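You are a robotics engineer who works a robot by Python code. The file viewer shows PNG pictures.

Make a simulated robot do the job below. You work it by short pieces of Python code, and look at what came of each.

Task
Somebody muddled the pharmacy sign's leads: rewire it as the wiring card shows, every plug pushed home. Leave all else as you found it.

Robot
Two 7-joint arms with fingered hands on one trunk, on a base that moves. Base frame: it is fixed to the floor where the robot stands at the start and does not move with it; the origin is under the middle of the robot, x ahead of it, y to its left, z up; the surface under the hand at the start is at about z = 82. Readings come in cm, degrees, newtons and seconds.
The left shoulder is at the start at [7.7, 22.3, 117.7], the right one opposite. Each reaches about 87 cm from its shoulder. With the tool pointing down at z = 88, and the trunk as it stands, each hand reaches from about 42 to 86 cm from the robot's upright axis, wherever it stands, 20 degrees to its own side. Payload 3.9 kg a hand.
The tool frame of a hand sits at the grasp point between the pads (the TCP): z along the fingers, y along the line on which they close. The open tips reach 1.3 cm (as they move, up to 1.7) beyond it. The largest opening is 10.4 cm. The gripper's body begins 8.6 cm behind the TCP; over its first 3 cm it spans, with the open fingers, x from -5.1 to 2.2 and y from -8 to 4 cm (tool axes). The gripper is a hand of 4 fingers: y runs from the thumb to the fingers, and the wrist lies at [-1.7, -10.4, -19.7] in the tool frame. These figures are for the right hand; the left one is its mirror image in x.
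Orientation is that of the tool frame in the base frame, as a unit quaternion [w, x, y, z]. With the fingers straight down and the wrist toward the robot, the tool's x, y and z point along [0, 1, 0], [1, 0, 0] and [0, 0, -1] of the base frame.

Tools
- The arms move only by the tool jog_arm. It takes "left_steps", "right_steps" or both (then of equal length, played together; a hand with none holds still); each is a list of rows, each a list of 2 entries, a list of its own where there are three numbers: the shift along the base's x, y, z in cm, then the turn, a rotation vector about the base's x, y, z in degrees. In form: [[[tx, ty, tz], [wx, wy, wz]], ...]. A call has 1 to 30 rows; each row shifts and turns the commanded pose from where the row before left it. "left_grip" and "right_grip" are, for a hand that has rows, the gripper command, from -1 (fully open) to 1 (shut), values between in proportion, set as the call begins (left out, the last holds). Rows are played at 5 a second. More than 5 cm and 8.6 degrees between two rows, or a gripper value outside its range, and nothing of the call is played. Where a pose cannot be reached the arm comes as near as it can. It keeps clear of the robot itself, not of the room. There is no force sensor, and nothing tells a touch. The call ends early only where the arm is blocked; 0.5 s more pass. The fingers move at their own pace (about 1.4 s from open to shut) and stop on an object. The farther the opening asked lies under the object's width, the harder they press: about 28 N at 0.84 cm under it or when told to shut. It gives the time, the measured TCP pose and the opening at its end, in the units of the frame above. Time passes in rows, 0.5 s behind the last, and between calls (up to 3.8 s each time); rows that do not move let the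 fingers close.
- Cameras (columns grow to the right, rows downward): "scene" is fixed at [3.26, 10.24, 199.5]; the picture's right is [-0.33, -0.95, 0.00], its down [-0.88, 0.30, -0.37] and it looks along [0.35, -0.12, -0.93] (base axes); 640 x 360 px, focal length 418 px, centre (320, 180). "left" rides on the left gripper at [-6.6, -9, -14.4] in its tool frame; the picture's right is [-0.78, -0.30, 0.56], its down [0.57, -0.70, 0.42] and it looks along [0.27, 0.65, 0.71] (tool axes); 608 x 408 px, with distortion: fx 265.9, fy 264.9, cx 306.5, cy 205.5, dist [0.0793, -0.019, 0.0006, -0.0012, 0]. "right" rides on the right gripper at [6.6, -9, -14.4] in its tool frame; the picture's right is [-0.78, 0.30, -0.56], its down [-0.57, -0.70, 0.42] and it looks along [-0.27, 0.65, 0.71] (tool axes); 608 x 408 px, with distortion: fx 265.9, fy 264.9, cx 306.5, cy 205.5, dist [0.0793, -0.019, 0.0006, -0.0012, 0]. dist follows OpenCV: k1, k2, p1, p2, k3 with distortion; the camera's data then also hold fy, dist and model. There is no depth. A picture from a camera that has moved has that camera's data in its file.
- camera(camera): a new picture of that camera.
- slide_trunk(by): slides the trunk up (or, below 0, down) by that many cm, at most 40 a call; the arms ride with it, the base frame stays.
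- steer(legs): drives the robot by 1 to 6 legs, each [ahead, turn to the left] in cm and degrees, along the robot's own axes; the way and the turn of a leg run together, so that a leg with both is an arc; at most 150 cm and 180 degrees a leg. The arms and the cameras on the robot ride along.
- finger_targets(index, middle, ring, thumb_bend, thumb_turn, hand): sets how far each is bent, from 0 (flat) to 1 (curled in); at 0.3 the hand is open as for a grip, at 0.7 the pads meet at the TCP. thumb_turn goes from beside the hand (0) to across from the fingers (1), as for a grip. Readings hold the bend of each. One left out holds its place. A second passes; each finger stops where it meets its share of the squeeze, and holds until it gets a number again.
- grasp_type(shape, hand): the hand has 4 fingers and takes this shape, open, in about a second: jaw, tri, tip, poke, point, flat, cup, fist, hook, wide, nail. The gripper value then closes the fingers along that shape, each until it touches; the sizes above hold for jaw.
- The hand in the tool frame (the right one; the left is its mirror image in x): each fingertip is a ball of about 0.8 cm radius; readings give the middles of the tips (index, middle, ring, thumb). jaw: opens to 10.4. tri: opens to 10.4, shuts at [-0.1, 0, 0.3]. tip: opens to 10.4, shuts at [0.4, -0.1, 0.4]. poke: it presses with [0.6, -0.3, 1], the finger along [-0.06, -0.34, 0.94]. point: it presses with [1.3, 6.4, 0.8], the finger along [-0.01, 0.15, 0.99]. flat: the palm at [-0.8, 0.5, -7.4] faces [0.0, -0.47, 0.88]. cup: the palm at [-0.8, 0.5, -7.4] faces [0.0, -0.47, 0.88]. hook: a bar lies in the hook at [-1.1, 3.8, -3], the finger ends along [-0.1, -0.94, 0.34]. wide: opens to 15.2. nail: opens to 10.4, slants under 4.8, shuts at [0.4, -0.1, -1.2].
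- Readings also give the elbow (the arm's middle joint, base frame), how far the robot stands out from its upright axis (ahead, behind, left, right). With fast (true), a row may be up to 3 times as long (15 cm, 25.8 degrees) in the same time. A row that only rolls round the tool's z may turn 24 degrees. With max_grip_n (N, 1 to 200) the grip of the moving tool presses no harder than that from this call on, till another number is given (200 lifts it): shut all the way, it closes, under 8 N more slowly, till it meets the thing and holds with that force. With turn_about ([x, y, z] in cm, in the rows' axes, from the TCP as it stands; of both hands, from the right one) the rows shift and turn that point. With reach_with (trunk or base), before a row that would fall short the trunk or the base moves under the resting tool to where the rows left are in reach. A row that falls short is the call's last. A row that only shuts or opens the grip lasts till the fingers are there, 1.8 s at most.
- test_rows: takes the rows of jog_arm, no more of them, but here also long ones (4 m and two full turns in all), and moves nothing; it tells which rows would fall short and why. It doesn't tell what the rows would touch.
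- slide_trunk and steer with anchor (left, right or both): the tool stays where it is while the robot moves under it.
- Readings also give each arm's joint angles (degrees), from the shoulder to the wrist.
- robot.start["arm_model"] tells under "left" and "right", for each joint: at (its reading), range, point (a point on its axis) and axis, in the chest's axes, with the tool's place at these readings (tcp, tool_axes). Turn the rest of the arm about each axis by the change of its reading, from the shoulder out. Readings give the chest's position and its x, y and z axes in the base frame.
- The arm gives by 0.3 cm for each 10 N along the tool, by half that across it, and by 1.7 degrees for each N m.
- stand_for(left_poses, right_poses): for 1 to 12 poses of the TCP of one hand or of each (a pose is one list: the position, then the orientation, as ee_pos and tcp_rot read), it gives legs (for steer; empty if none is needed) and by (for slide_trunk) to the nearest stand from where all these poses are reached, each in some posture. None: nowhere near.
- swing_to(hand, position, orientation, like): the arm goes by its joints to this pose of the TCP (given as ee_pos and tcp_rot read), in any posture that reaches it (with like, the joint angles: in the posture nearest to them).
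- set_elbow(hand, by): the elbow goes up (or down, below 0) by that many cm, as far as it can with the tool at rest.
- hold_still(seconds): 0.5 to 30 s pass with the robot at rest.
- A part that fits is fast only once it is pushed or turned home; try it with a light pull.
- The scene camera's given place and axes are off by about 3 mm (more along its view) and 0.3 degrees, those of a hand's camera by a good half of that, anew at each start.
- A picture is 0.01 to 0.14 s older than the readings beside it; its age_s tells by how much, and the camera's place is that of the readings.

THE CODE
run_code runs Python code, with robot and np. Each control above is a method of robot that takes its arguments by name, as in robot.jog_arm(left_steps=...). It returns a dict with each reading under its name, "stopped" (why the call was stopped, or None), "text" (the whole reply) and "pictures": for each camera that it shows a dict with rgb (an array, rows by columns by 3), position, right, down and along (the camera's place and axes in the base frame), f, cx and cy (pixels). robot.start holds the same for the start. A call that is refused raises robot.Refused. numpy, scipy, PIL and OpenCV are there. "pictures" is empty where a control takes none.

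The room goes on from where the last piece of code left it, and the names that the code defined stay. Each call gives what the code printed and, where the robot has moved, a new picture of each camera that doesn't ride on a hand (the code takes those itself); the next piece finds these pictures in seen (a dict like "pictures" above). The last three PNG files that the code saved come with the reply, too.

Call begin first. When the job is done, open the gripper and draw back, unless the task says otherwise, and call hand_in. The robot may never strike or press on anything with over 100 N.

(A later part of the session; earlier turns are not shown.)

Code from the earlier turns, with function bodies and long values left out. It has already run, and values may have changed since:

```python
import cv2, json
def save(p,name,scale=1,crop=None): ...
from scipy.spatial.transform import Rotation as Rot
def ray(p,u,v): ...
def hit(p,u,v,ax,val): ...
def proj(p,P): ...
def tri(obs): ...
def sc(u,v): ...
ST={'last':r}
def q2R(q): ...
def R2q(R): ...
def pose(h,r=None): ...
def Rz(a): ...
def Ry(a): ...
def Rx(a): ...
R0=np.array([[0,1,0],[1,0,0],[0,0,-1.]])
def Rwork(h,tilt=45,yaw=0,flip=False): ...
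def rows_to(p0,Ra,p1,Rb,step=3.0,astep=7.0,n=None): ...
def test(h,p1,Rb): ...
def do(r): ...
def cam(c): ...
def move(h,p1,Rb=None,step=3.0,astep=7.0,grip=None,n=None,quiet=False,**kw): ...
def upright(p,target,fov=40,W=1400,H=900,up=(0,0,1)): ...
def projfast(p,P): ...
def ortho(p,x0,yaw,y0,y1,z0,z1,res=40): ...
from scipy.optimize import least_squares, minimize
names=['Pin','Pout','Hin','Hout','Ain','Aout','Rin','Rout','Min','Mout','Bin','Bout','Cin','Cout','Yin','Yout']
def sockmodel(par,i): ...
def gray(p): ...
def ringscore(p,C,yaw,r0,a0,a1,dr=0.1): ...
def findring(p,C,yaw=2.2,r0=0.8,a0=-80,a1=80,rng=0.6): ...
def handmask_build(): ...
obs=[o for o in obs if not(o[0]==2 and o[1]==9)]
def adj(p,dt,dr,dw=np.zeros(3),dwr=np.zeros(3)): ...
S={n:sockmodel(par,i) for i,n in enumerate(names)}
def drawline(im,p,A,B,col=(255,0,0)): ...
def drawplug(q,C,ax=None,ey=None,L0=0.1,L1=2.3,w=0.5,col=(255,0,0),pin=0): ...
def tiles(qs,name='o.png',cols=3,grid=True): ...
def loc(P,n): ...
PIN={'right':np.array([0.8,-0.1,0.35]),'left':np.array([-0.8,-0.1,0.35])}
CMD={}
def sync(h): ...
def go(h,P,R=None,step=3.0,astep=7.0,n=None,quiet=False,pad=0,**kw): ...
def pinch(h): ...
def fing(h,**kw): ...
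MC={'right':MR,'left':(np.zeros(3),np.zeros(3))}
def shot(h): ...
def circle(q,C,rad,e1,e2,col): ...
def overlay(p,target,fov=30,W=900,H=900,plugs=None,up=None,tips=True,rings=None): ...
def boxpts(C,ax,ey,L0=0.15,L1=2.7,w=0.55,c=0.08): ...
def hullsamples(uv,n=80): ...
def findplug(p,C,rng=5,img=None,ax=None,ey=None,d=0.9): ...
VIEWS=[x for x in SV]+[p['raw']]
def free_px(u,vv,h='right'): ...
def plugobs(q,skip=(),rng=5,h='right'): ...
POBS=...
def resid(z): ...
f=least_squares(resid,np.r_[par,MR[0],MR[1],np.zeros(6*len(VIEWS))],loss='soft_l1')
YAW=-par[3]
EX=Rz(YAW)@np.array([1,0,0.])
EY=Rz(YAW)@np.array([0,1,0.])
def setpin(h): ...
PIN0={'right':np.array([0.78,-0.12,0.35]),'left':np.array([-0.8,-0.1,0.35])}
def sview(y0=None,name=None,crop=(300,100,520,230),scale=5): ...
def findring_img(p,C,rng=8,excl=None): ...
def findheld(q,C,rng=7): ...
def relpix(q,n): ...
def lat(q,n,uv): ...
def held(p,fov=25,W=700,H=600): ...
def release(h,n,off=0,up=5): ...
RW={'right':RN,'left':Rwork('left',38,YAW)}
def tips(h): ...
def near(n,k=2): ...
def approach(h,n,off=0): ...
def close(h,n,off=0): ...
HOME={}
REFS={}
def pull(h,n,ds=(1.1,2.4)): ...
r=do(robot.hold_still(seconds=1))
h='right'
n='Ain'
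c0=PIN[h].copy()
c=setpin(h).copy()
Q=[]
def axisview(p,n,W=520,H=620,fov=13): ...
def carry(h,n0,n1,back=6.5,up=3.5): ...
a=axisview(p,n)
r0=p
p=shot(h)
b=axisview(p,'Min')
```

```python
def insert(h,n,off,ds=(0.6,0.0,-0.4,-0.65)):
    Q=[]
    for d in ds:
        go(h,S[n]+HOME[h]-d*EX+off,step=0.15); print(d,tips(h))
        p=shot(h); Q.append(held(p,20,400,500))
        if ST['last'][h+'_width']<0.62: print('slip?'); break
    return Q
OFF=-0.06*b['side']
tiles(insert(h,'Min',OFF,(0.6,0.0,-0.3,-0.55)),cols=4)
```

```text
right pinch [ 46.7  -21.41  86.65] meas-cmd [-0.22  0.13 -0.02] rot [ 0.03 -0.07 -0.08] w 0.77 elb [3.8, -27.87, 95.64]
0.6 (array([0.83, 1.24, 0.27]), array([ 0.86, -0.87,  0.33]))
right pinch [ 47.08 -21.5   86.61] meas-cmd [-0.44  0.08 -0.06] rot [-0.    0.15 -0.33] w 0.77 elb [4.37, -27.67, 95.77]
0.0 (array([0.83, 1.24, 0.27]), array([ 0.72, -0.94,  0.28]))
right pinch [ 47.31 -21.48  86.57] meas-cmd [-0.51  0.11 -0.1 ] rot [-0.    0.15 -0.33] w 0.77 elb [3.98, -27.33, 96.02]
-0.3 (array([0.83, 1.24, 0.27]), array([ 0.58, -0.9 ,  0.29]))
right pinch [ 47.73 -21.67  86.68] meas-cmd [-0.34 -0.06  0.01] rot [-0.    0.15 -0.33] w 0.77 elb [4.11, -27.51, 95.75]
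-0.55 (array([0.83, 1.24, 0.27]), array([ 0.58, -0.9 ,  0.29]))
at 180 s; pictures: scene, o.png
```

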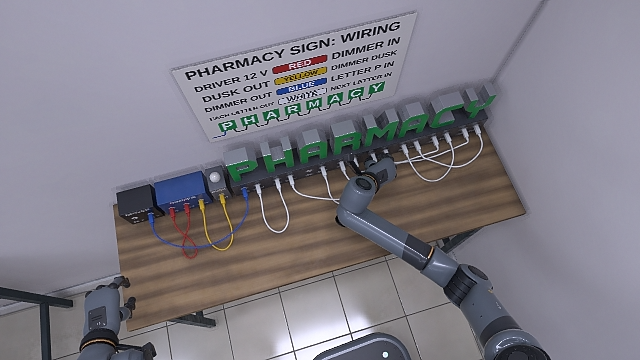

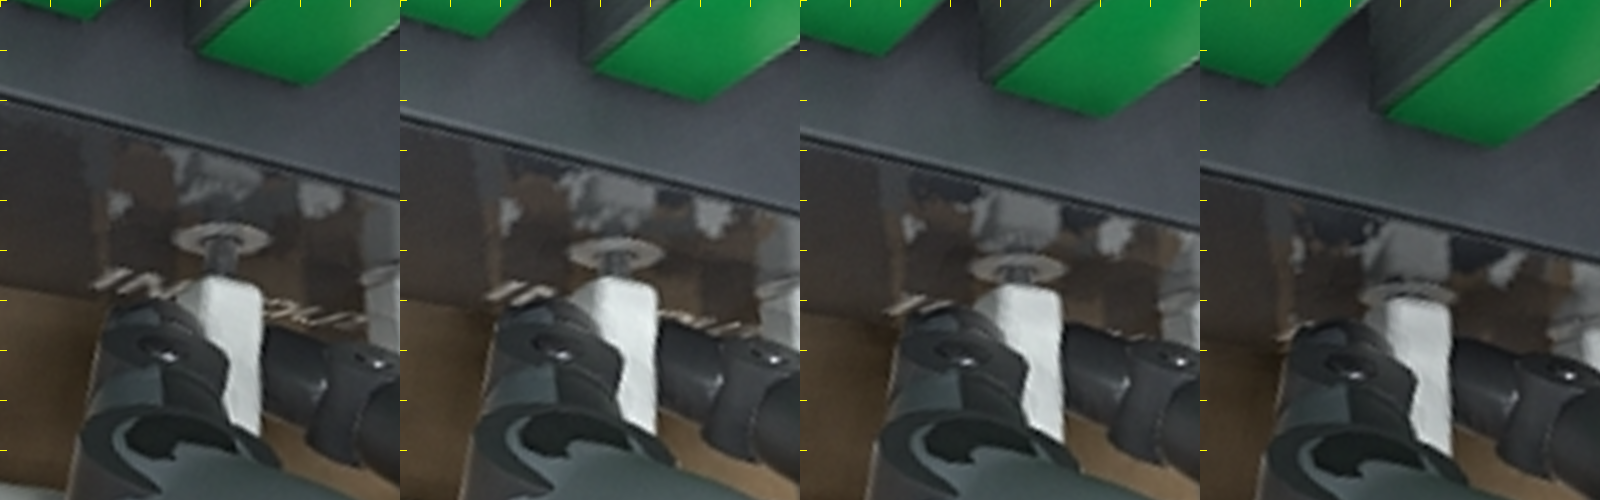

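```python
def release(h,n,off=0,up=5):
    go(h,S[n]+HOME[h]+0.15*EX+off,step=0.2,quiet=True)
    fing(h,index=0.665,thumb_bend=0.675); fing(h,index=0.62,thumb_bend=0.63)
    P=pinch(h); go(h,P+[0,0,2.5]-0.3*EX,step=0.6,quiet=True); go(h,P+[0,0,up]-5.5*EX,step=2,quiet=True)
    PIN[h]=PIN0[h].copy()
    p=shot(h); return upright(p,S[n]-EX,40,800,600,up=EX)
a=release('right','Min',OFF); save(a,'o.png')
go('right',[32,-42,100],step=3)
# left survey
sync('left'); PIN['left']=PIN0['left'].copy()
LV=[]; Rs=Ry(-30)@R0
for y in [52,44,36,28,20,12,4]:
    go('left',[38,y,95],Rs); LV.append(cam('left'))
go('left',[38,8,97],RW['left'])
for y,dx,tl in [(-2,7,38),(6,7,38),(14,7,38),(22,7,38),(30,7,38),(38,7,38),(44,7,38),(42,9,28),(32,9,28)]:
    go('left',np.array([50.67+(y-17.5)*0.049-1.5-dx,y,92]),Rwork('left',tl,YAW)); LV.append(cam('left'))
print(ST['last']['left_joint angles'])
save(LV[-4],'l.png',2)
save(np.vstack([ortho(p,49.8,2.82,54,4,81,92,28) for p in LV[:5]]),'o2.png')
```

```text
right idx [0.76 1.21 0.53] thb [ 0.93 -1.3   0.32] gap 0.92 bend [0.65, 1.0, 1.0, 0.68, 0.96] w 1.04
right idx [0.76 1.81 0.39] thb [ 0.89 -1.98  0.26] gap 2.19 bend [0.62, 1.0, 1.0, 0.62, 0.95] w 2.25
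right pinch [ 31.83 -41.77  99.99] meas-cmd [-0.17  0.23 -0.01] rot [-0.01 -0.07  0.03] w 2.21 elb [-9.55, -40.57, 95.69]
left pinch [38.04 52.   95.  ] meas-cmd [ 0.04  0.   -0.  ] rot [ 0.1   0.26 -0.06] w 2.2 elb [-10.78, 40.3, 95.12]
left pinch [38.11 43.98 95.01] meas-cmd [ 0.11 -0.02  0.01] rot [ 0.18  0.18 -0.04] w 2.2 elb [-11.28, 36.96, 92.66]
left pinch [38.02 36.07 94.93] meas-cmd [ 0.02  0.07 -0.07] rot [0.06 0.26 0.1 ] w 2.2 elb [-11.04, 33.16, 91.03]
left pinch [37.97 27.91 94.89] meas-cmd [-0.03 -0.09 -0.11] rot [ 0.18  0.18 -0.04] w 2.2 elb [-10.86, 28.86, 89.42]
left pinch [37.96 20.   94.94] meas-cmd [-0.04  0.   -0.06] rot [ 0.1   0.26 -0.06] w 2.2 elb [-10.01, 27.68, 89.26]
left pinch [37.89 12.   95.  ] meas-cmd [-0.11  0.   -0.  ] rot [ 0.1   0.26 -0.06] w 2.2 elb [-7.97, 26.98, 89.82]
left pinch [38.    3.99 94.84] meas-cmd [-0.   -0.01 -0.16] rot [0.06 0.26 0.1 ] w 2.2 elb [-4.23, 25.7, 90.59]
left pinch [38.    7.98 97.01] meas-cmd [-0.   -0.02  0.01] rot [-0.11  0.05 -0.37] w 2.2 elb [1.18, 17.89, 93.33]
left pinch [41.29 -2.01 91.98] meas-cmd [ 0.08 -0.01 -0.02] rot [ 0.07  0.08 -0.18] w 2.2 elb [6.85, 15.7, 98.65]
left pinch [41.56  5.7  91.91] meas-cmd [-0.05 -0.3  -0.09] rot [ 0.14  0.04 -0.4 ] w 2.2 elb [5.87, 21.94, 96.63]
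left pinch [42.12 14.02 92.03] meas-cmd [0.12 0.02 0.03] rot [ 0.03  0.04 -0.44] w 2.2 elb [3.86, 27.91, 95.57]
left pinch [42.32 21.92 92.06] meas-cmd [-0.07 -0.08  0.06] rot [ 0.14  0.04 -0.4 ] w 2.2 elb [1.38, 33.12, 95.83]
left pinch [42.81 30.07 92.  ] meas-cmd [ 0.03  0.07 -0.  ] rot [ 0.14  0.04 -0.4 ] w 2.2 elb [-1.12, 37.17, 96.92]
left pinch [43.13 37.93 91.86] meas-cmd [-0.05 -0.07 -0.14] rot [ 0.14  0.04 -0.4 ] w 2.2 elb [-3.36, 40.19, 97.72]
left pinch [43.41 44.08 92.09] meas-cmd [-0.06  0.08  0.09] rot [ 0.03  0.04 -0.44] w 2.2 elb [-4.24, 42.44, 99.32]
left pinch [41.46 42.04 91.93] meas-cmd [ 0.09  0.04 -0.07] rot [-0.03 -0.13 -0.37] w 2.2 elb [-3.13, 41.72, 99.63]
left pinch [40.81 32.03 92.02] meas-cmd [-0.07  0.03  0.02] rot [ 0.05 -0.13 -0.23] w 2.2 elb [-0.26, 38.29, 97.95]
[25.0, 38.9, -28.8, 104.5, 0.9, -103.1, 125.0]
at 210 s; pictures: scene, o.png, l.png, o2.png
```

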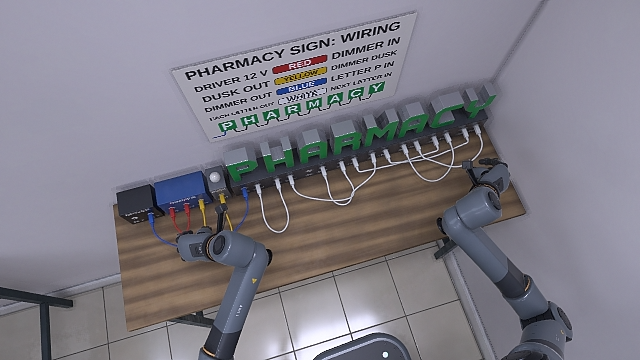

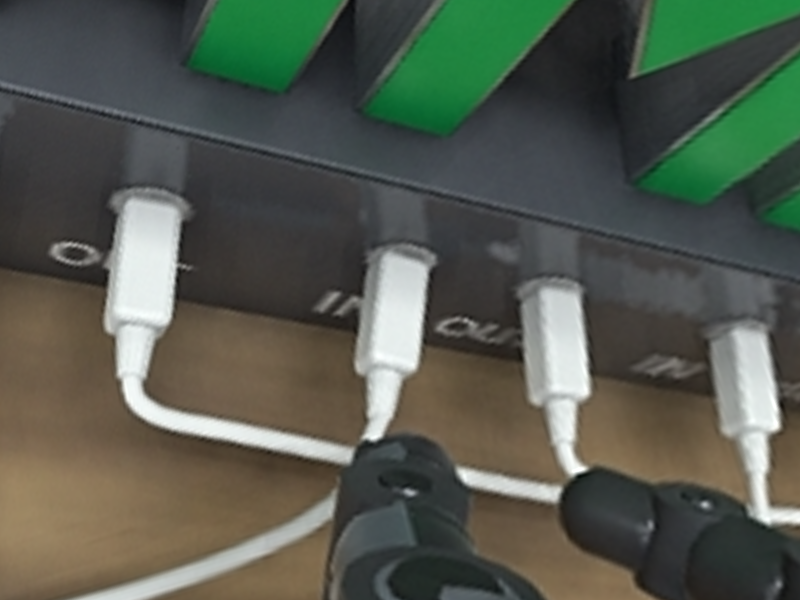

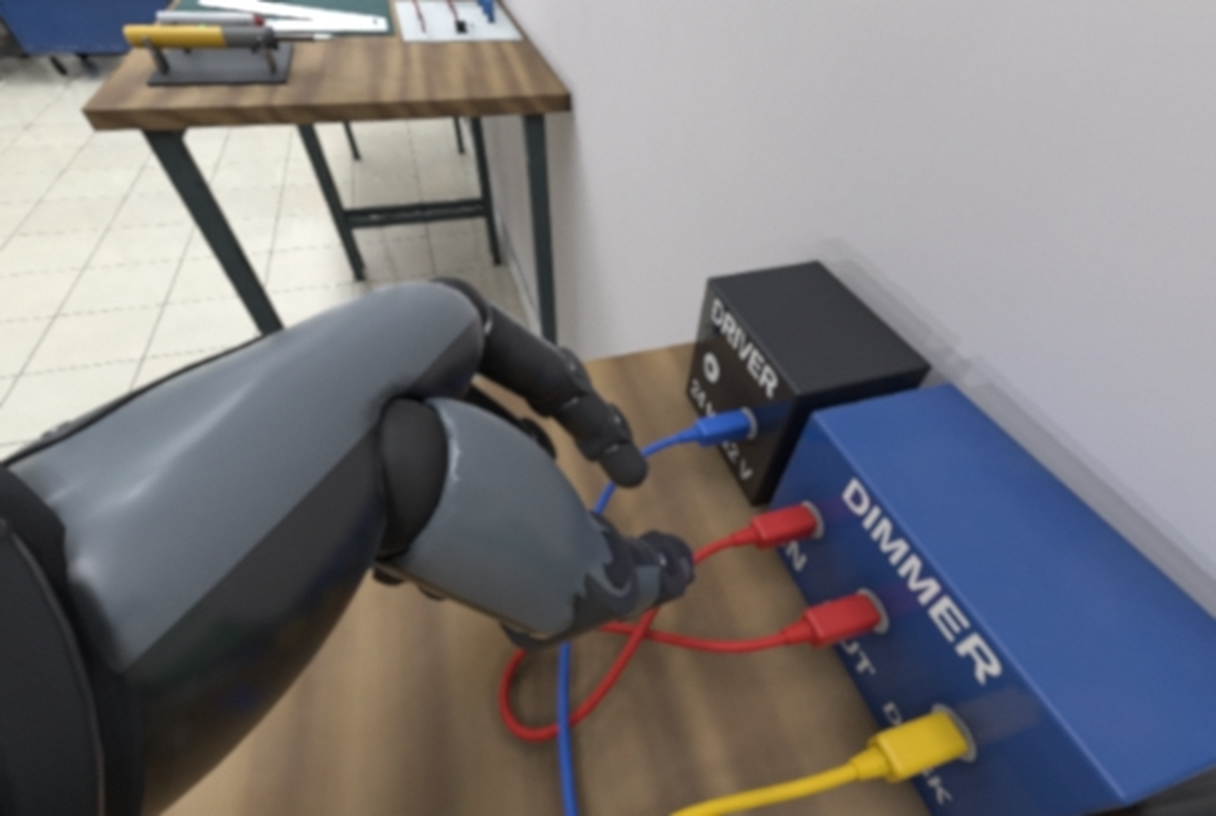

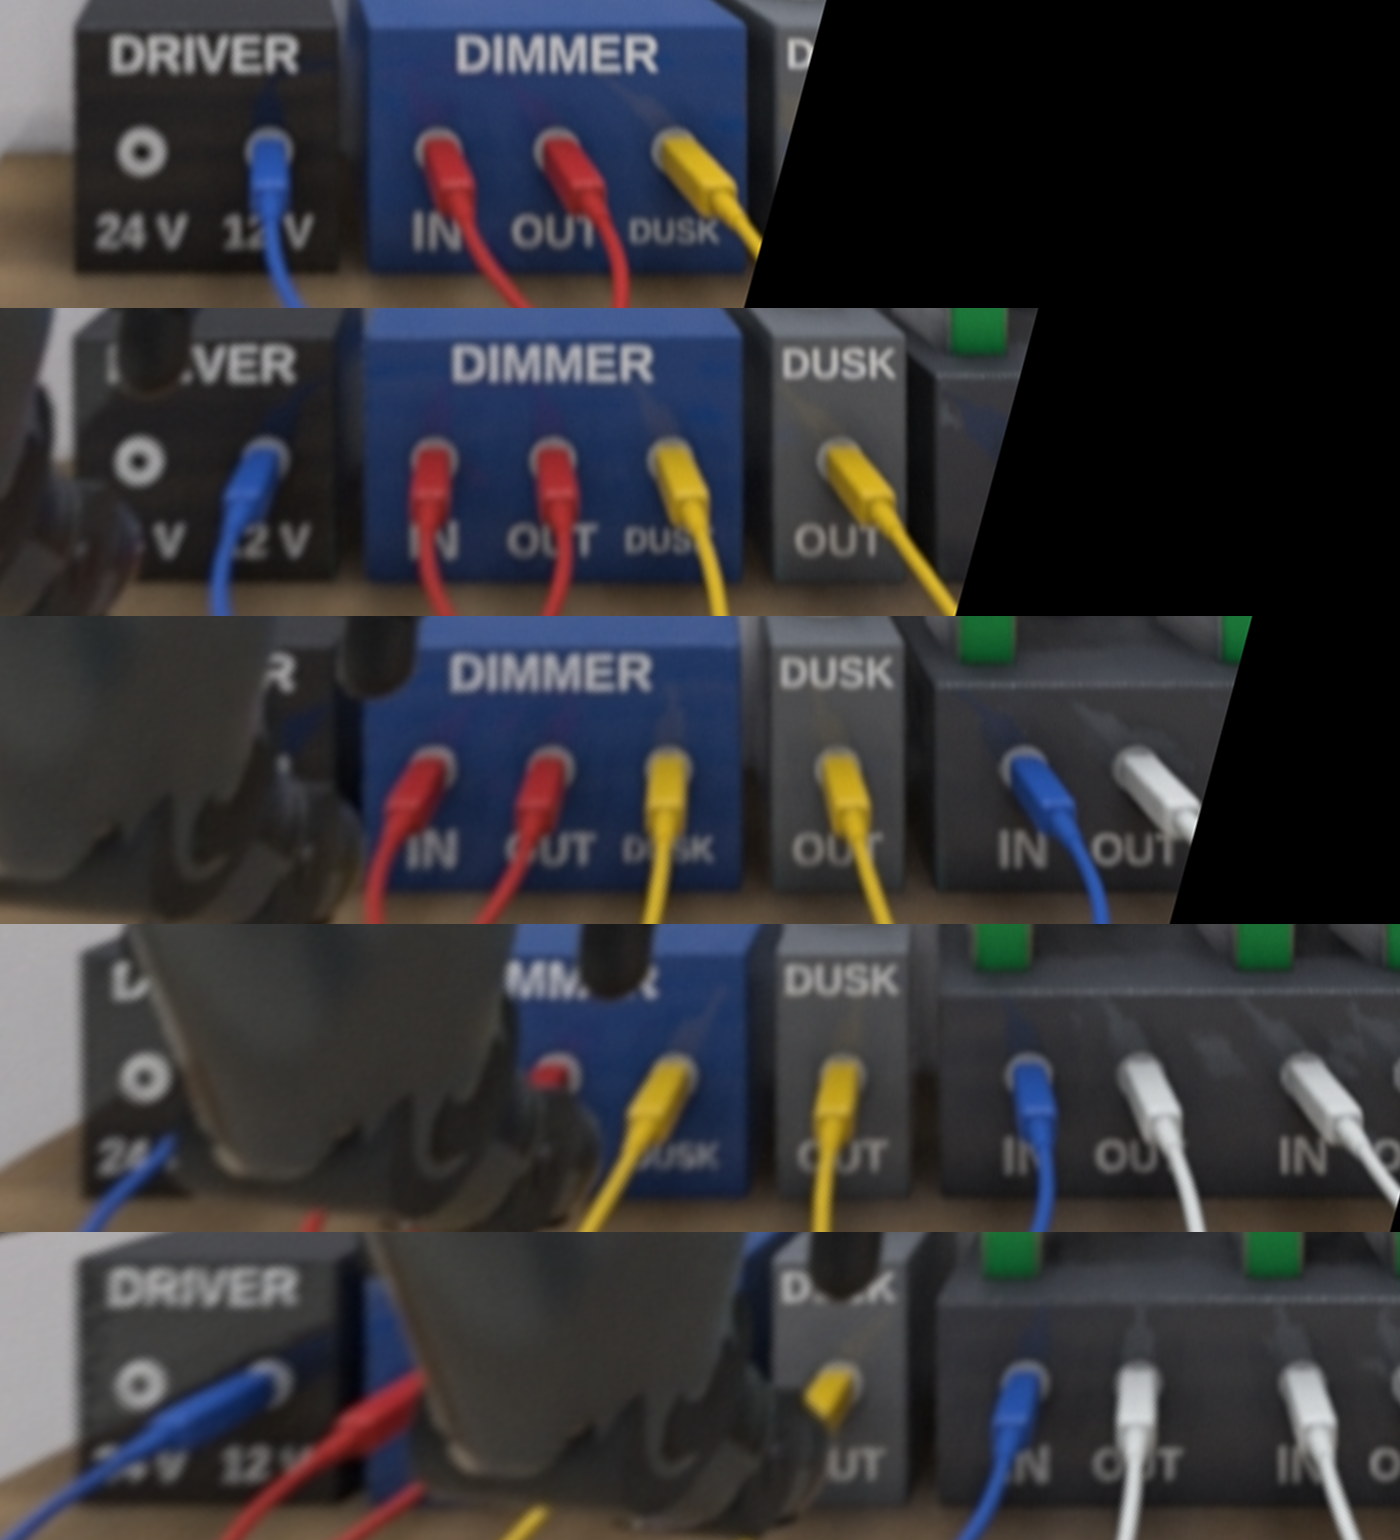

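```python
BX={'Dusk':6.64,'DimDusk':12.64,'DimOut':16.85,'DimIn':21.07,'V12':27.1,'V24':31.6}
for k,t in BX.items(): S[k]=S['Pin']+t*EY
COL={'Dusk':'y','DimDusk':'y','DimOut':'r','DimIn':'r','V12':'b','Pin':'b'}
def colimg(p,c):
    a=p['rgb'].astype(float); R,G,B=a[...,0],a[...,1],a[...,2]
    if c=='y': return np.clip(np.minimum(R,G)-B,0,110)*1.2
    if c=='r': return np.clip(R-np.maximum(G,B),0,90)*1.4
    if c=='b': return np.clip(B-R,0,100)*1.3
def leftobs(q,empty=('V24','Ain'),skip=('Min',),rng=5):
    out=[]
    for n,C in S.items():
        d=C-q['position']
        if n in skip or d@q['along']<5 or np.linalg.norm(d)>34: continue
        if n in empty:
            if free_px(*projfast(q,C),'left'):
                uv,sco,c=findring_img(q,C,rng)
                if sco>35: out.append((n,0,uv,sco,c))
            continue
        if not all(free_px(*projfast(q,C-EX*L),'left') for L in (0,2.7)): continue
        uv,sco,c=findplug(q,C,rng,img=colimg(q,COL[n]) if n in COL else None,d=1.2)
        if sco>35: out.append((n,1.42,uv,sco,c))
    return out
LO=[]
for k,q in enumerate(LV):
    o=leftobs(q); LO+=[(k,)+x for x in o]
    print(k,[(n,round(s_),np.round(c,1).tolist()) for n,L,uv,s_,c in o])
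bn=list(BX)
def residL(z):
    out=[]; Q=[adj(LV[k],z[0:3],z[3:6],z[12+6*k:15+6*k],z[15+6*k:18+6*k]) for k in range(len(LV))]
    for k,n,L,uv,sco,c in LO:
        C=S['Pin']+z[6+bn.index(n)]*EY if n in bn else S[n]
        out+=list((projfast(Q[k],C-L*EX)-uv)/0.4)
    out+=list(z[0:3]/0.17)+list(z[3:6]/0.17)
    e=z[12:].reshape(-1,6); out+=list((e[:,:3]/0.07).ravel())+list((e[:,3:]/0.15).ravel())
    return np.array(out)
fl=least_squares(residL,np.r_[np.zeros(6),list(BX.values()),np.zeros(6*len(LV))],loss='soft_l1')
print(fl.x[:6],fl.x[6:12]); print(fl.x[12:].reshape(-1,6)); print(np.std(fl.fun[:2*len(LO)])*0.4)
```

```text
0 [('V12', 61, [0.8, -1.1]), ('V24', 95, [0.4, -0.8])]
1 [('DimDusk', 73, [0.8, -0.7]), ('DimOut', 81, [0.3, -0.5]), ('DimIn', 81, [-0.0, -0.3])]
2 [('Dusk', 65, [0.7, -0.2]), ('DimDusk', 73, [-0.1, 0.2]), ('DimOut', 78, [-0.3, 0.3])]
3 [('Pin', 63, [1.9, -1.5]), ('Pout', 61, [2.6, -2.4]), ('Dusk', 64, [1.3, -1.0])]
4 [('Pin', 63, [-0.0, -0.4]), ('Pout', 65, [0.2, -1.6]), ('Hin', 65, [2.0, -2.3]), ('Hout', 62, [3.4, -2.7])]
5 [('Hin', 67, [-0.5, -1.7]), ('Hout', 63, [0.1, -2.3]), ('Ain', 84, [1.8, -2.7]), ('Aout', 58, [3.7, -3.6])]
6 [('Hout', 66, [-1.7, 0.6]), ('Ain', 82, [-0.1, 0.3]), ('Aout', 66, [0.0, -0.2]), ('Rin', 62, [1.3, -0.8])]
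7 [('Hin', 56, [-2.1, -2.2]), ('Hout', 55, [-1.7, -2.1]), ('Ain', 81, [-0.6, -0.6]), ('Aout', 59, [-0.9, -0.9])]
8 [('Pin', 57, [-0.5, -1.9]), ('Pout', 53, [-0.3, -1.4]), ('Hin', 54, [0.5, -0.4]), ('Hout', 55, [1.3, 0.5]), ('Ain', 70, [4.1, 4.0])]
9 [('Pin', 63, [0.3, -1.1]), ('Pout', 59, [0.7, -0.8]), ('Hin', 62, [2.0, 0.2]), ('Dusk', 58, [-0.2, -1.1])]
10 [('Pin', 62, [2.2, 1.9]), ('Pout', 47, [3.4, 4.0]), ('Dusk', 58, [1.0, 0.8]), ('DimDusk', 63, [0.5, 0.3]), ('DimOut', 65, [0.4, -0.1])]
11 [('Dusk', 57, [1.9, 1.2]), ('DimDusk', 58, [0.7, -0.0]), ('DimOut', 64, [0.5, -0.5]), ('DimIn', 60, [0.2, -0.9])]
12 [('DimDusk', 59, [4.2, 4.8]), ('DimOut', 68, [2.9, 2.7]), ('DimIn', 64, [2.1, 1.8]), ('V12', 65, [1.2, 0.8]), ('V24', 75, [1.4, 0.8])]
13 [('DimIn', 69, [2.9, 2.2]), ('V12', 64, [1.6, 1.0]), ('V24', 88, [1.4, 1.0])]
14 [('DimOut', 59, [4.8, 3.7]), ('DimIn', 63, [3.3, 2.0]), ('V12', 63, [1.9, 0.8]), ('V24', 78, [1.7, 0.7])]
15 [('Dusk', 54, [5.6, 2.1]), ('DimDusk', 61, [3.6, -0.2]), ('DimOut', 66, [2.7, -0.8]), ('DimIn', 60, [2.0, -1.3]), ('V12', 65, [1.4, -1.5])]
[ 0.1   0.12  0.48  0.03  0.07 -0.  ] [ 6.6  12.58 16.77 20.96 26.93 31.35]
[[ 0.01 -0.06 -0.01 -0.06  0.   -0.15]
 [ 0.   -0.07  0.01 -0.09 -0.02 -0.14]
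 [ 0.01 -0.07  0.02 -0.09 -0.06 -0.12]
 [-0.    0.03  0.    0.09 -0.01  0.04]
 [ 0.04  0.02 -0.05  0.01  0.04  0.07]
 [ 0.02  0.   -0.09 -0.05  0.09  0.12]
 [ 0.02 -0.06 -0.   -0.09 -0.03 -0.1 ]
 [ 0.03 -0.07 -0.02 -0.13 -0.04 -0.14]
 [ 0.04  0.07 -0.14 -0.    0.    0.02]
 [-0.06 -0.06  0.01  0.01  0.06 -0.06]
 [-0.04  0.01  0.05  0.1   0.02  0.06]
 [-0.03 -0.03 -0.   -0.05  0.04 -0.  ]
 [-0.04  0.04  0.01  0.08  0.04  0.06]
 [-0.04 -0.03  0.    0.    0.05 -0.03]
 [-0.01  0.01  0.01  0.04  0.01 -0.01]
 [-0.06  0.01 -0.02 -0.04  0.13  0.09]]
0.19770390310693872
at 210 s; pictures: none, as the robot has not moved
```

```python
from scipy.sparse import lil_matrix
nR,nL=len(VIEWS),len(LV)
def sock(z,n):
    if n in bn:
        t=z[18+bn.index(n)]; return sockmodel(z[:6],0)+t*np.array([np.sin(np.radians(z[3])),np.cos(np.radians(z[3])),0])
    return sockmodel(z[:6],names.index(n))
sm=np.array([0.17,0.17,0.3])
def residJ(z):
    e=z[24:].reshape(-1,6); out=[]
    QR=[adj(VIEWS[k],z[6:9],z[9:12],e[k,:3],e[k,3:]) for k in range(nR)]
    QL=[adj(LV[k],z[12:15],z[15:18],e[nR+k,:3],e[nR+k,3:]) for k in range(nL)]
    for k,i,uv,sco,X in obs: out+=list((projfast(QR[k],sockmodel(z[:6],i))-uv)/0.2)
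    for k,i,uv,sco,c in POBS: out+=list((projfast(QR[k],sockmodel(z[:6],i)-1.42*EX)-uv)/0.4)
    for k,n,L,uv,sco,c in LO: out+=list((projfast(QL[k],sock(z,n)-L*EX)-uv)/0.4)
    out+=list(z[6:9]/sm)+list(z[9:12]/0.17)+list(z[12:15]/sm)+list(z[15:18]/0.17)
    out+=list((e[:,:3]/0.07).ravel())+list((e[:,3:]/0.15).ravel())
    return np.array(out)
z0=np.r_[f.x[:12],fl.x[:12],f.x[12:],fl.x[12:]]
fj=least_squares(residJ,z0,loss='soft_l1',max_nfev=8)
print(fj.x[:6],fj.x[6:12],fj.x[12:18],fj.x[18:24]); print('sd',np.sqrt(np.diag(np.linalg.inv(fj.jac.T@fj.jac)))[:18])
for n in S: print(n,S[n],sock(fj.x,n))
```

```text
[50.64 17.58 86.62  2.86  9.8   4.  ] [ 0.1   0.05 -0.3  -0.09  0.08  0.25] [0.04 0.03 0.44 0.03 0.06 0.02] [ 6.58 12.55 16.74 20.92 26.9  31.31]
sd [0.08 0.04 0.12 0.05 0.01 0.01 0.08 0.08 0.11 0.11 0.1  0.07 0.09 0.09 0.11 0.12 0.13 0.1 ]
Pin [50.67 17.49 86.51] [50.64 17.58 86.62]
Pout [50.48 13.5  86.51] [50.45 13.58 86.62]
Hin [50.19  7.72 86.51] [50.16  7.79 86.62]
Hout [50.    3.73 86.51] [49.96  3.8  86.62]
Ain [49.71 -2.05 86.51] [49.67 -1.99 86.62]
Aout [49.51 -6.04 86.51] [49.47 -5.99 86.62]
Rin [ 49.23 -11.82  86.51] [ 49.18 -11.78  86.62]
Rout [ 49.03 -15.81  86.51] [ 48.98 -15.77  86.62]
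Min [ 48.75 -21.59  86.51] [ 48.69 -21.56  86.62]
Mout [ 48.55 -25.58  86.51] [ 48.49 -25.55  86.62]
Bin [ 48.27 -31.36  86.51] [ 48.2  -31.35  86.62]
Bout [ 48.07 -35.34  86.51] [ 48.   -35.34  86.62]
Cin [ 47.79 -41.12  86.51] [ 47.71 -41.13  86.62]
Cout [ 47.59 -45.11  86.51] [ 47.51 -45.12  86.62]
Yin [ 47.3  -50.89  86.51] [ 47.22 -50.91  86.62]
Yout [ 47.11 -54.88  86.51] [ 47.02 -54.91  86.62]
Dusk [51.   24.12 86.51] [50.97 24.15 86.62]
DimDusk [51.3  30.12 86.51] [51.27 30.12 86.62]
DimOut [51.5  34.32 86.51] [51.48 34.29 86.62]
DimIn [51.71 38.54 86.51] [51.69 38.47 86.62]
V12 [52.01 44.56 86.51] [51.99 44.44 86.62]
V24 [52.23 49.05 86.51] [52.21 48.85 86.62]
at 210 s; pictures: none, as the robot has not moved
```

```python
for n in list(S): S[n]=sock(fj.x,n)
par=fj.x[:6].copy(); MC['right']=(fj.x[6:9],fj.x[9:12]); MC['left']=(fj.x[12:15],fj.x[15:18])
YAW=-par[3]; EX=Rz(YAW)@np.array([1,0,0.]); EY=Rz(YAW)@np.array([0,1,0.])
p0,Ra=CMD['left']; CMD['left']=(p0+np.array([0.0,-0.02,0]),Rot.from_rotvec([0.1,0.02,-0.36],degrees=True).as_matrix()@Ra)
p0,Ra=CMD['right']; CMD['right']=(p0+np.array([-0.11,0.13,-0.05]),Ra)
GR={'right':(0.80,0.76),'left':(0.80,0.76)}
r=do(robot.jog_arm(left_steps=[[[0,0,0],[0,0,0]]],max_grip_n=200))
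approach('left','V12')
```

```text
left pinch [44.86 44.78 92.6 ] meas-cmd [-0.14 -0.01 -0.03] rot [-0.08  0.08 -0.11] w 2.2 elb [-3.15, 42.28, 99.77]
left idx [-0.82  1.69  0.43] thb [-0.78 -1.91  0.29] gap 2.00 bend [0.62, 1.0, 1.0, 0.63, 0.96] w 2.2
left pinch [50.57 44.75 89.69] meas-cmd [0.08 0.24 0.06] rot [-0.15  0.05  0.1 ] w 2.2 elb [1.63, 39.13, 100.32]
left pinch [50.61 44.49 86.51] meas-cmd [ 0.12 -0.02 -0.12] rot [-0.15  0.05  0.1 ] w 2.2 elb [1.24, 38.66, 99.79]
(array([-0.82,  1.69,  0.43]), array([-0.78, -1.91,  0.29])) [28.9, 40.9, -26.7, 74.4, 0.0, -69.1, 127.6]
at 216 s; pictures: scene, o.png
```

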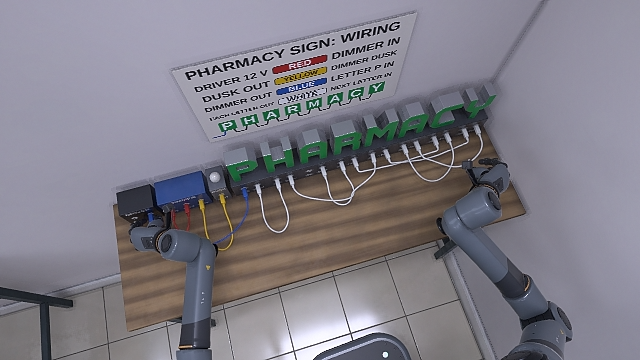

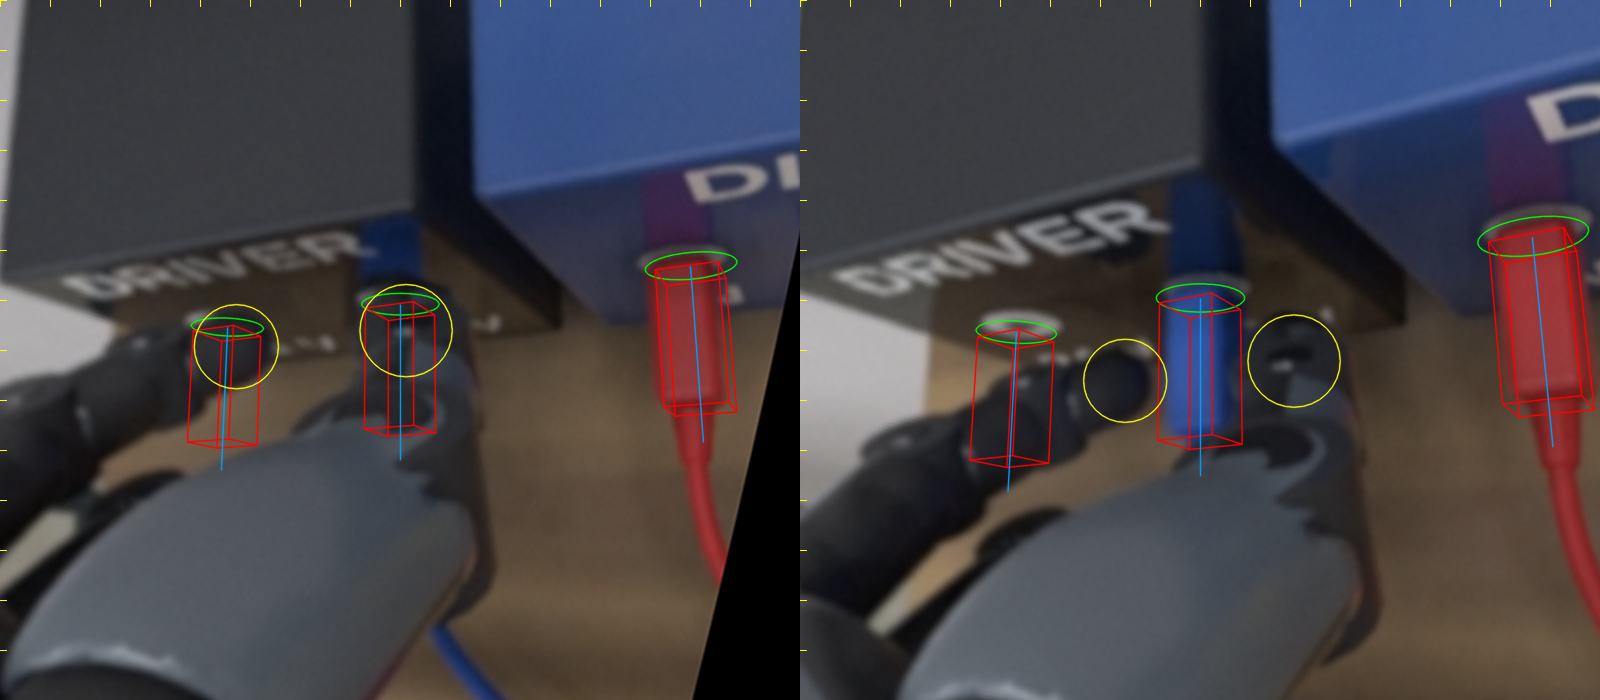

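```python
def pull(h,n,ds=(0.5,0.9,1.5)):
    Q=[]
    for d in ds:
        go(h,S[n]+HOME[h]-d*EX,step=0.2); print(d,tips(h))
        p=shot(h); Q.append(held(p,20,400,500))
        if ST['last'][h+'_width']<0.62: print('slip?'); break
    REFS[h]=p; return Q
h='left'; n='V12'; off=0.25*EX
go(h,S[n]-1.5*EX+off)
p=close(h,n,off); Q=[held(p,20,400,500)]+pull(h,n); tiles(Q,cols=4)
```

```text
left pinch [50.89 44.59 86.64] meas-cmd [0.15 0.09 0.01] rot [-0.15  0.05  0.1 ] w 2.2 elb [1.36, 38.69, 99.82]
left idx [-0.84  1.31  0.53] thb [-0.79 -1.19  0.4 ] gap 0.90 bend [0.64, 1.0, 1.0, 0.69, 0.96] w 1.05
left idx [-0.84  1.31  0.53] thb [-0.87 -0.77  0.23] gap 0.50 bend [0.64, 1.0, 1.0, 0.69, 0.96] w 0.71
left pinch [50.9  44.44 86.55] meas-cmd [ 0.16 -0.06 -0.07] rot [-0.22  0.19 -0.04] w 0.71 elb [1.63, 38.43, 99.6]
home -1.1881895793064883 4.3082724600210297e-05 0.010221058534710892 (array([-0.85,  1.58,  0.49]), array([-0.88, -0.64,  0.13]))
left pinch [50.7  44.3  86.54] meas-cmd [ 0.4  -0.22 -0.1 ] rot [-0.26  0.05 -0.3 ] w 0.72 elb [1.35, 38.62, 99.52]
0.5 (array([-0.76,  1.69,  0.49]), array([-0.99, -0.46,  0.07]))
left pinch [50.38 44.35 86.56] meas-cmd [ 0.48 -0.2  -0.08] rot [-0.22  0.05 -0.41] w 0.72 elb [0.82, 38.76, 99.33]
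0.9 (array([-0.76,  1.69,  0.49]), array([-1.05, -0.48,  0.21]))
left pinch [49.44 44.61 86.67] meas-cmd [0.14 0.03 0.04] rot [-0.08  0.19  0.25] w 0.74 elb [0.18, 39.39, 98.9]
1.5 (array([-0.83,  1.79,  0.56]), array([-1.03, -0.26,  0.12]))
at 222 s; pictures: scene, o.png
```

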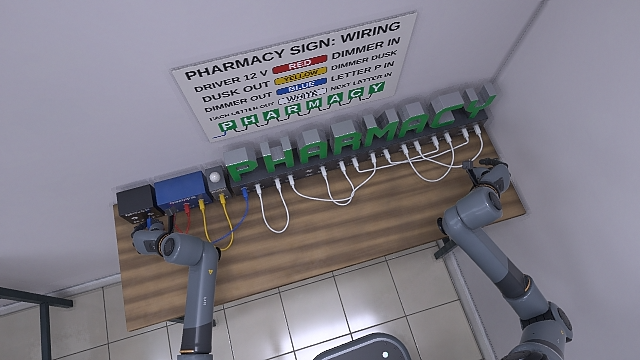

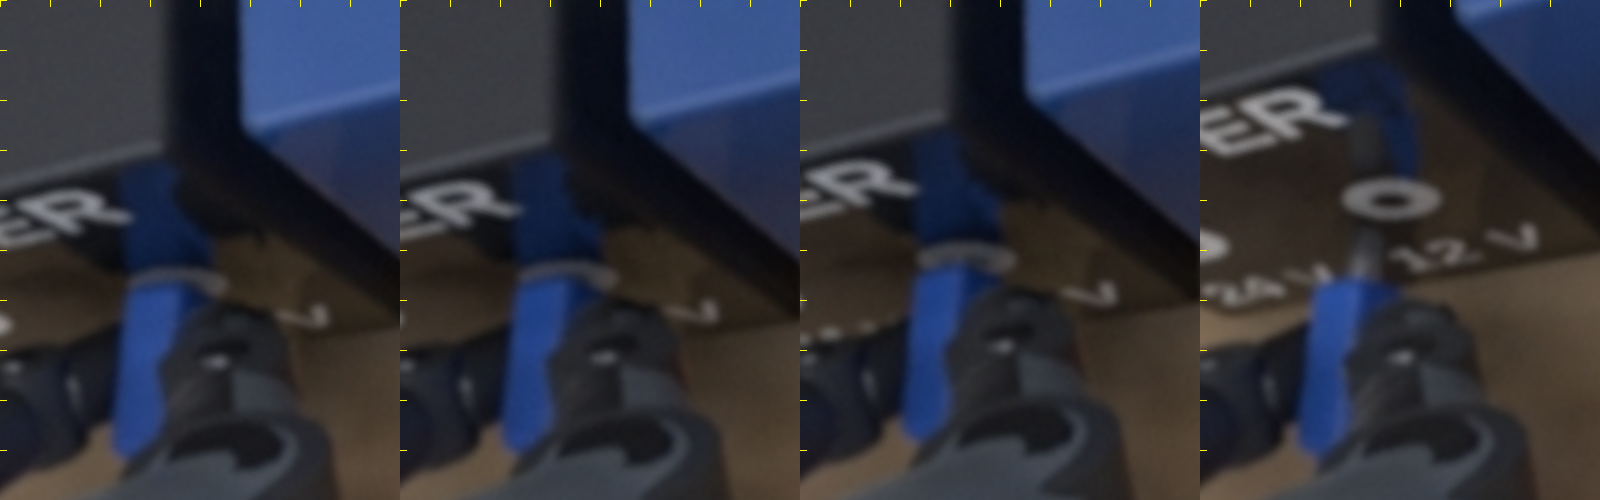

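```python
R=CMD[h][1]; c0=PIN[h].copy(); c=setpin(h).copy(); print(c0,c)
go(h,S[n]+HOME[h]-1.7*EX,Rz(3.5)@R,step=0.3)
p=shot(h); a=axisview(p,n,fov=16)
carry(h,'V12','Ain',back=7,up=4)
go(h,S['Ain']+HOME[h]-1.7*EX,step=0.5); p=shot(h); b=axisview(p,'Ain',fov=16); print(tips(h),ST['last']['left_joint angles'])
tiles([a,b],cols=2)
```

```text
[-0.85  0.27  0.38] [-0.93  0.77  0.34]
left pinch [49.2  44.74 86.62] meas-cmd [ 0.1   0.16 -0.02] rot [-0.19  0.19  0.23] w 0.74 elb [0.53, 38.74, 98.59]
axisview V12 score 65 px per mm 10.0 side [0.04 0.84 0.54] ring shift [0.45 1.45]
left pinch [46.82 -1.63 86.54] meas-cmd [ 0.04  0.22 -0.09] rot [-0.15  0.08  0.12] w 0.74 elb [11.02, 13.87, 104.6]
axisview Ain score 62 px per mm 10.0 side [0.04 0.84 0.54] ring shift [1.95 0.15]
(array([-0.78,  1.91,  0.63]), array([-1.06, -0.2 , -0.05])) [63.1, -1.5, -69.5, 50.3, 13.5, -100.7, 166.5]
at 232 s; pictures: scene, o.png
```

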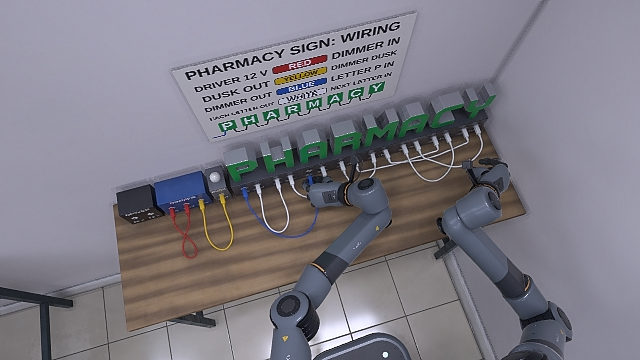

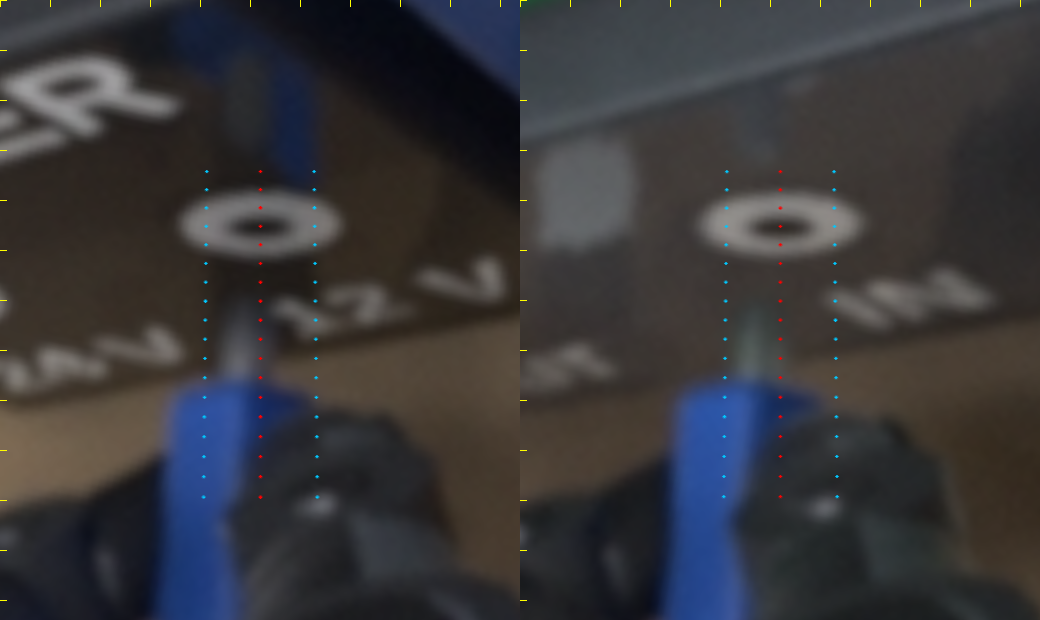

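```python
OFF=-0.3*EY
go(h,S['Ain']+HOME[h]-1.3*EX+OFF,Rz(2.5)@CMD[h][1],step=0.5); p=shot(h); b=axisview(p,'Ain',fov=16); print(tips(h),ST['last']['left_joint angles'])
tiles([b],cols=1)
```

```text
left pinch [47.28 -1.98 86.58] meas-cmd [ 0.12  0.19 -0.05] rot [-0.1  -0.07  0.3 ] w 0.74 elb [10.87, 12.29, 105.78]
axisview Ain score 49 px per mm 10.1 side [0.04 0.83 0.56] ring shift [ 1.15 -0.65]
(array([-0.78,  1.91,  0.63]), array([-1.06, -0.2 , -0.05])) [66.7, -4.3, -72.6, 44.1, 19.2, -99.7, 169.1]
at 233 s; pictures: scene, o.png
```

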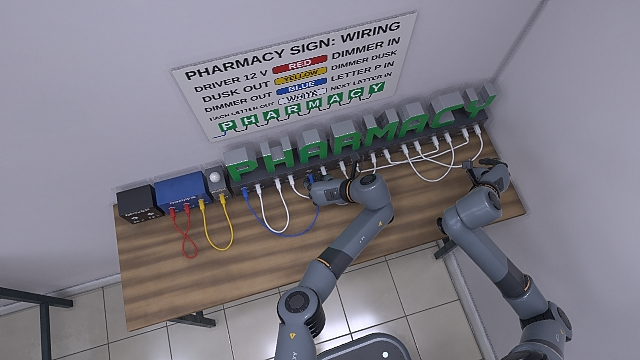

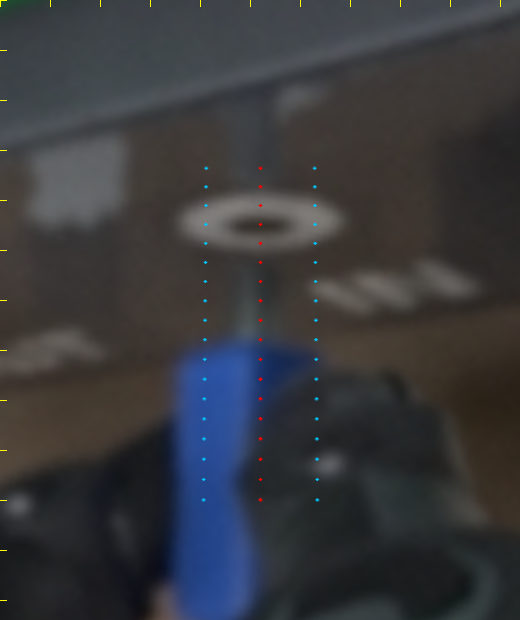

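```python
OFF=OFF-0.05*EY
tiles(insert(h,'Ain',OFF,(0.65,0.1,-0.25,-0.5)),cols=4); print(ST['last']['left_joint angles'])
```

```text
left pinch [47.73 -1.99 86.62] meas-cmd [-0.08  0.26 -0.01] rot [-0.04  0.04  0.45] w 0.72 elb [11.34, 11.4, 107.42]
0.65 (array([-0.78,  1.91,  0.63]), array([-0.95, -0.15, -0.02]))
left pinch [48.16 -2.   86.57] meas-cmd [-0.2   0.28 -0.06] rot [-0.15  0.18  0.41] w 0.73 elb [11.55, 11.23, 108.03]
0.1 (array([-0.76,  1.97,  0.63]), array([-0.95, -0.15, -0.02]))
left pinch [48.41 -2.05 86.53] meas-cmd [-0.3   0.24 -0.11] rot [-0.22  0.14  0.63] w 0.73 elb [11.44, 10.61, 108.34]
-0.25 (array([-0.87,  2.  ,  0.58]), array([-0.76, -0.15, -0.08]))
left pinch [48.79 -2.18 86.53] meas-cmd [-0.17  0.12 -0.1 ] rot [-0.19  0.15  0.52] w 0.73 elb [11.54, 10.32, 108.75]
-0.5 (array([-0.87,  2.  ,  0.58]), array([-0.76, -0.15, -0.08]))
[75.4, -5.9, -87.5, 36.9, 38.7, -93.5, 172.4]
at 237 s; pictures: scene, o.png
```

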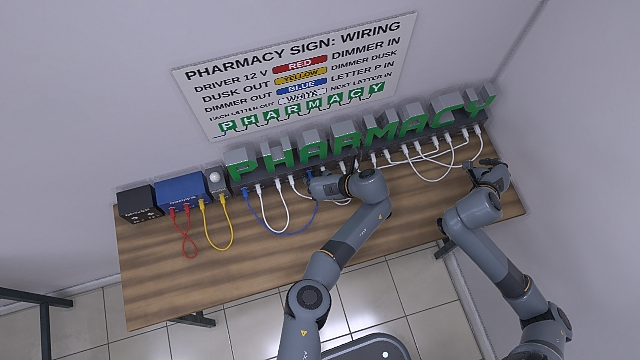

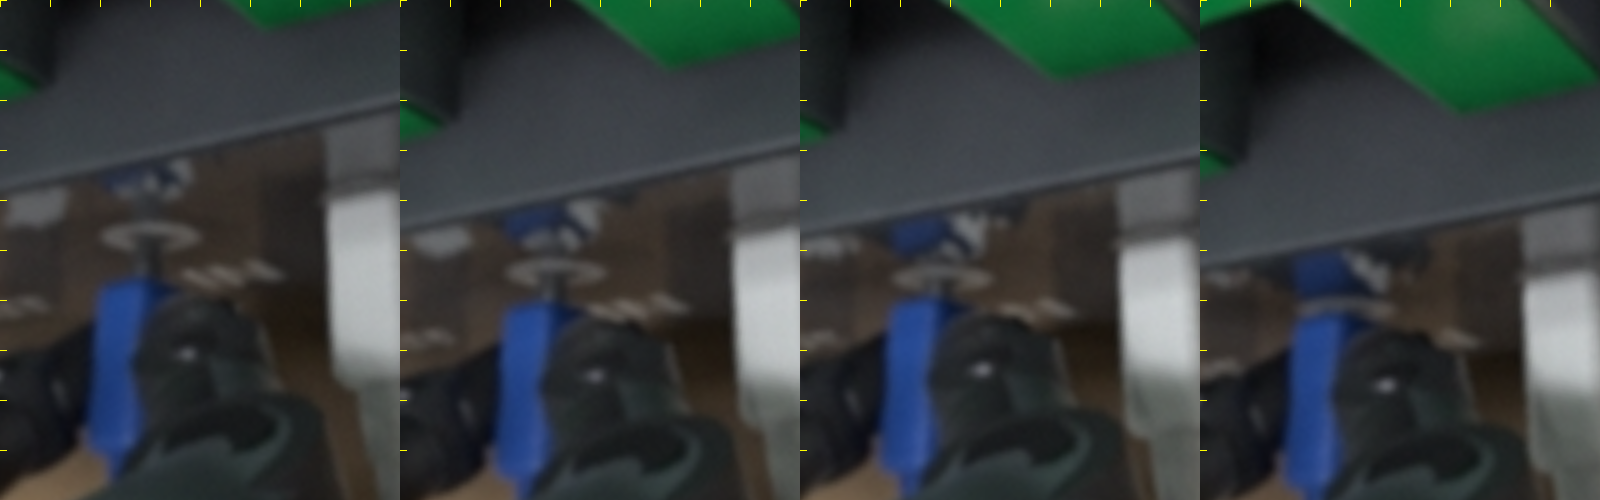

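```python
def release(h,n,off=0,up=5):
    go(h,S[n]+HOME[h]+0.15*EX+off,step=0.2,quiet=True)
    i,t=tips(h); c=(i[1]+t[1])/2
    fing(h,index=float(0.62-(c+1.9-1.85)/13),thumb_bend=float(0.625+(c-1.9+1.95)/12.5))
    P=pinch(h); go(h,P+[0,0,2.5]-0.4*EX,step=0.6,quiet=True)
    PIN[h]=PIN0[h].copy(); go(h,P+[0,0,up]-5.5*EX,RW[h],step=2,quiet=True)
    p=shot(h); return upright(p,S[n]-EX,40,800,600,up=EX)
a=release('left','Ain',OFF); save(a,'o1.png')
go('left',S['DimOut']-9*EX+[0,0,7],step=3)
approach('left','DimOut',0.15*EX)
```

```text
left idx [-0.85  2.67  0.58] thb [-0.89 -0.31 -0.1 ] gap 1.46 bend [0.54, 1.0, 1.0, 0.79, 0.97] w 1.66
left pinch [42.56 34.96 93.54] meas-cmd [ 0.07  0.22 -0.09] rot [-0.15  0.08  0.1 ] w 2.35 elb [0.97, 46.77, 113.67]
left pinch [44.42 34.73 92.65] meas-cmd [-0.07  0.09  0.02] rot [-0.04  0.08  0.14] w 2.35 elb [2.25, 45.94, 112.99]
left idx [-0.77  1.85  0.32] thb [-0.85 -1.91  0.28] gap 2.16 bend [0.62, 1.0, 1.0, 0.62, 0.95] w 2.22
left pinch [50.09 34.44 89.65] meas-cmd [-0.04  0.08  0.02] rot [-0.04  0.08  0.14] w 2.22 elb [5.88, 42.22, 110.33]
left pinch [50.3  34.44 86.47] meas-cmd [ 0.17  0.08 -0.16] rot [-0.04  0.08  0.14] w 2.19 elb [6.02, 41.47, 108.81]
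(array([-0.77,  1.85,  0.32]), array([-0.85, -1.91,  0.28])) [50.9, 55.8, -70.8, 85.7, 20.9, -76.4, 158.0]
at 249 s; pictures: scene, o1.png, o.png
```

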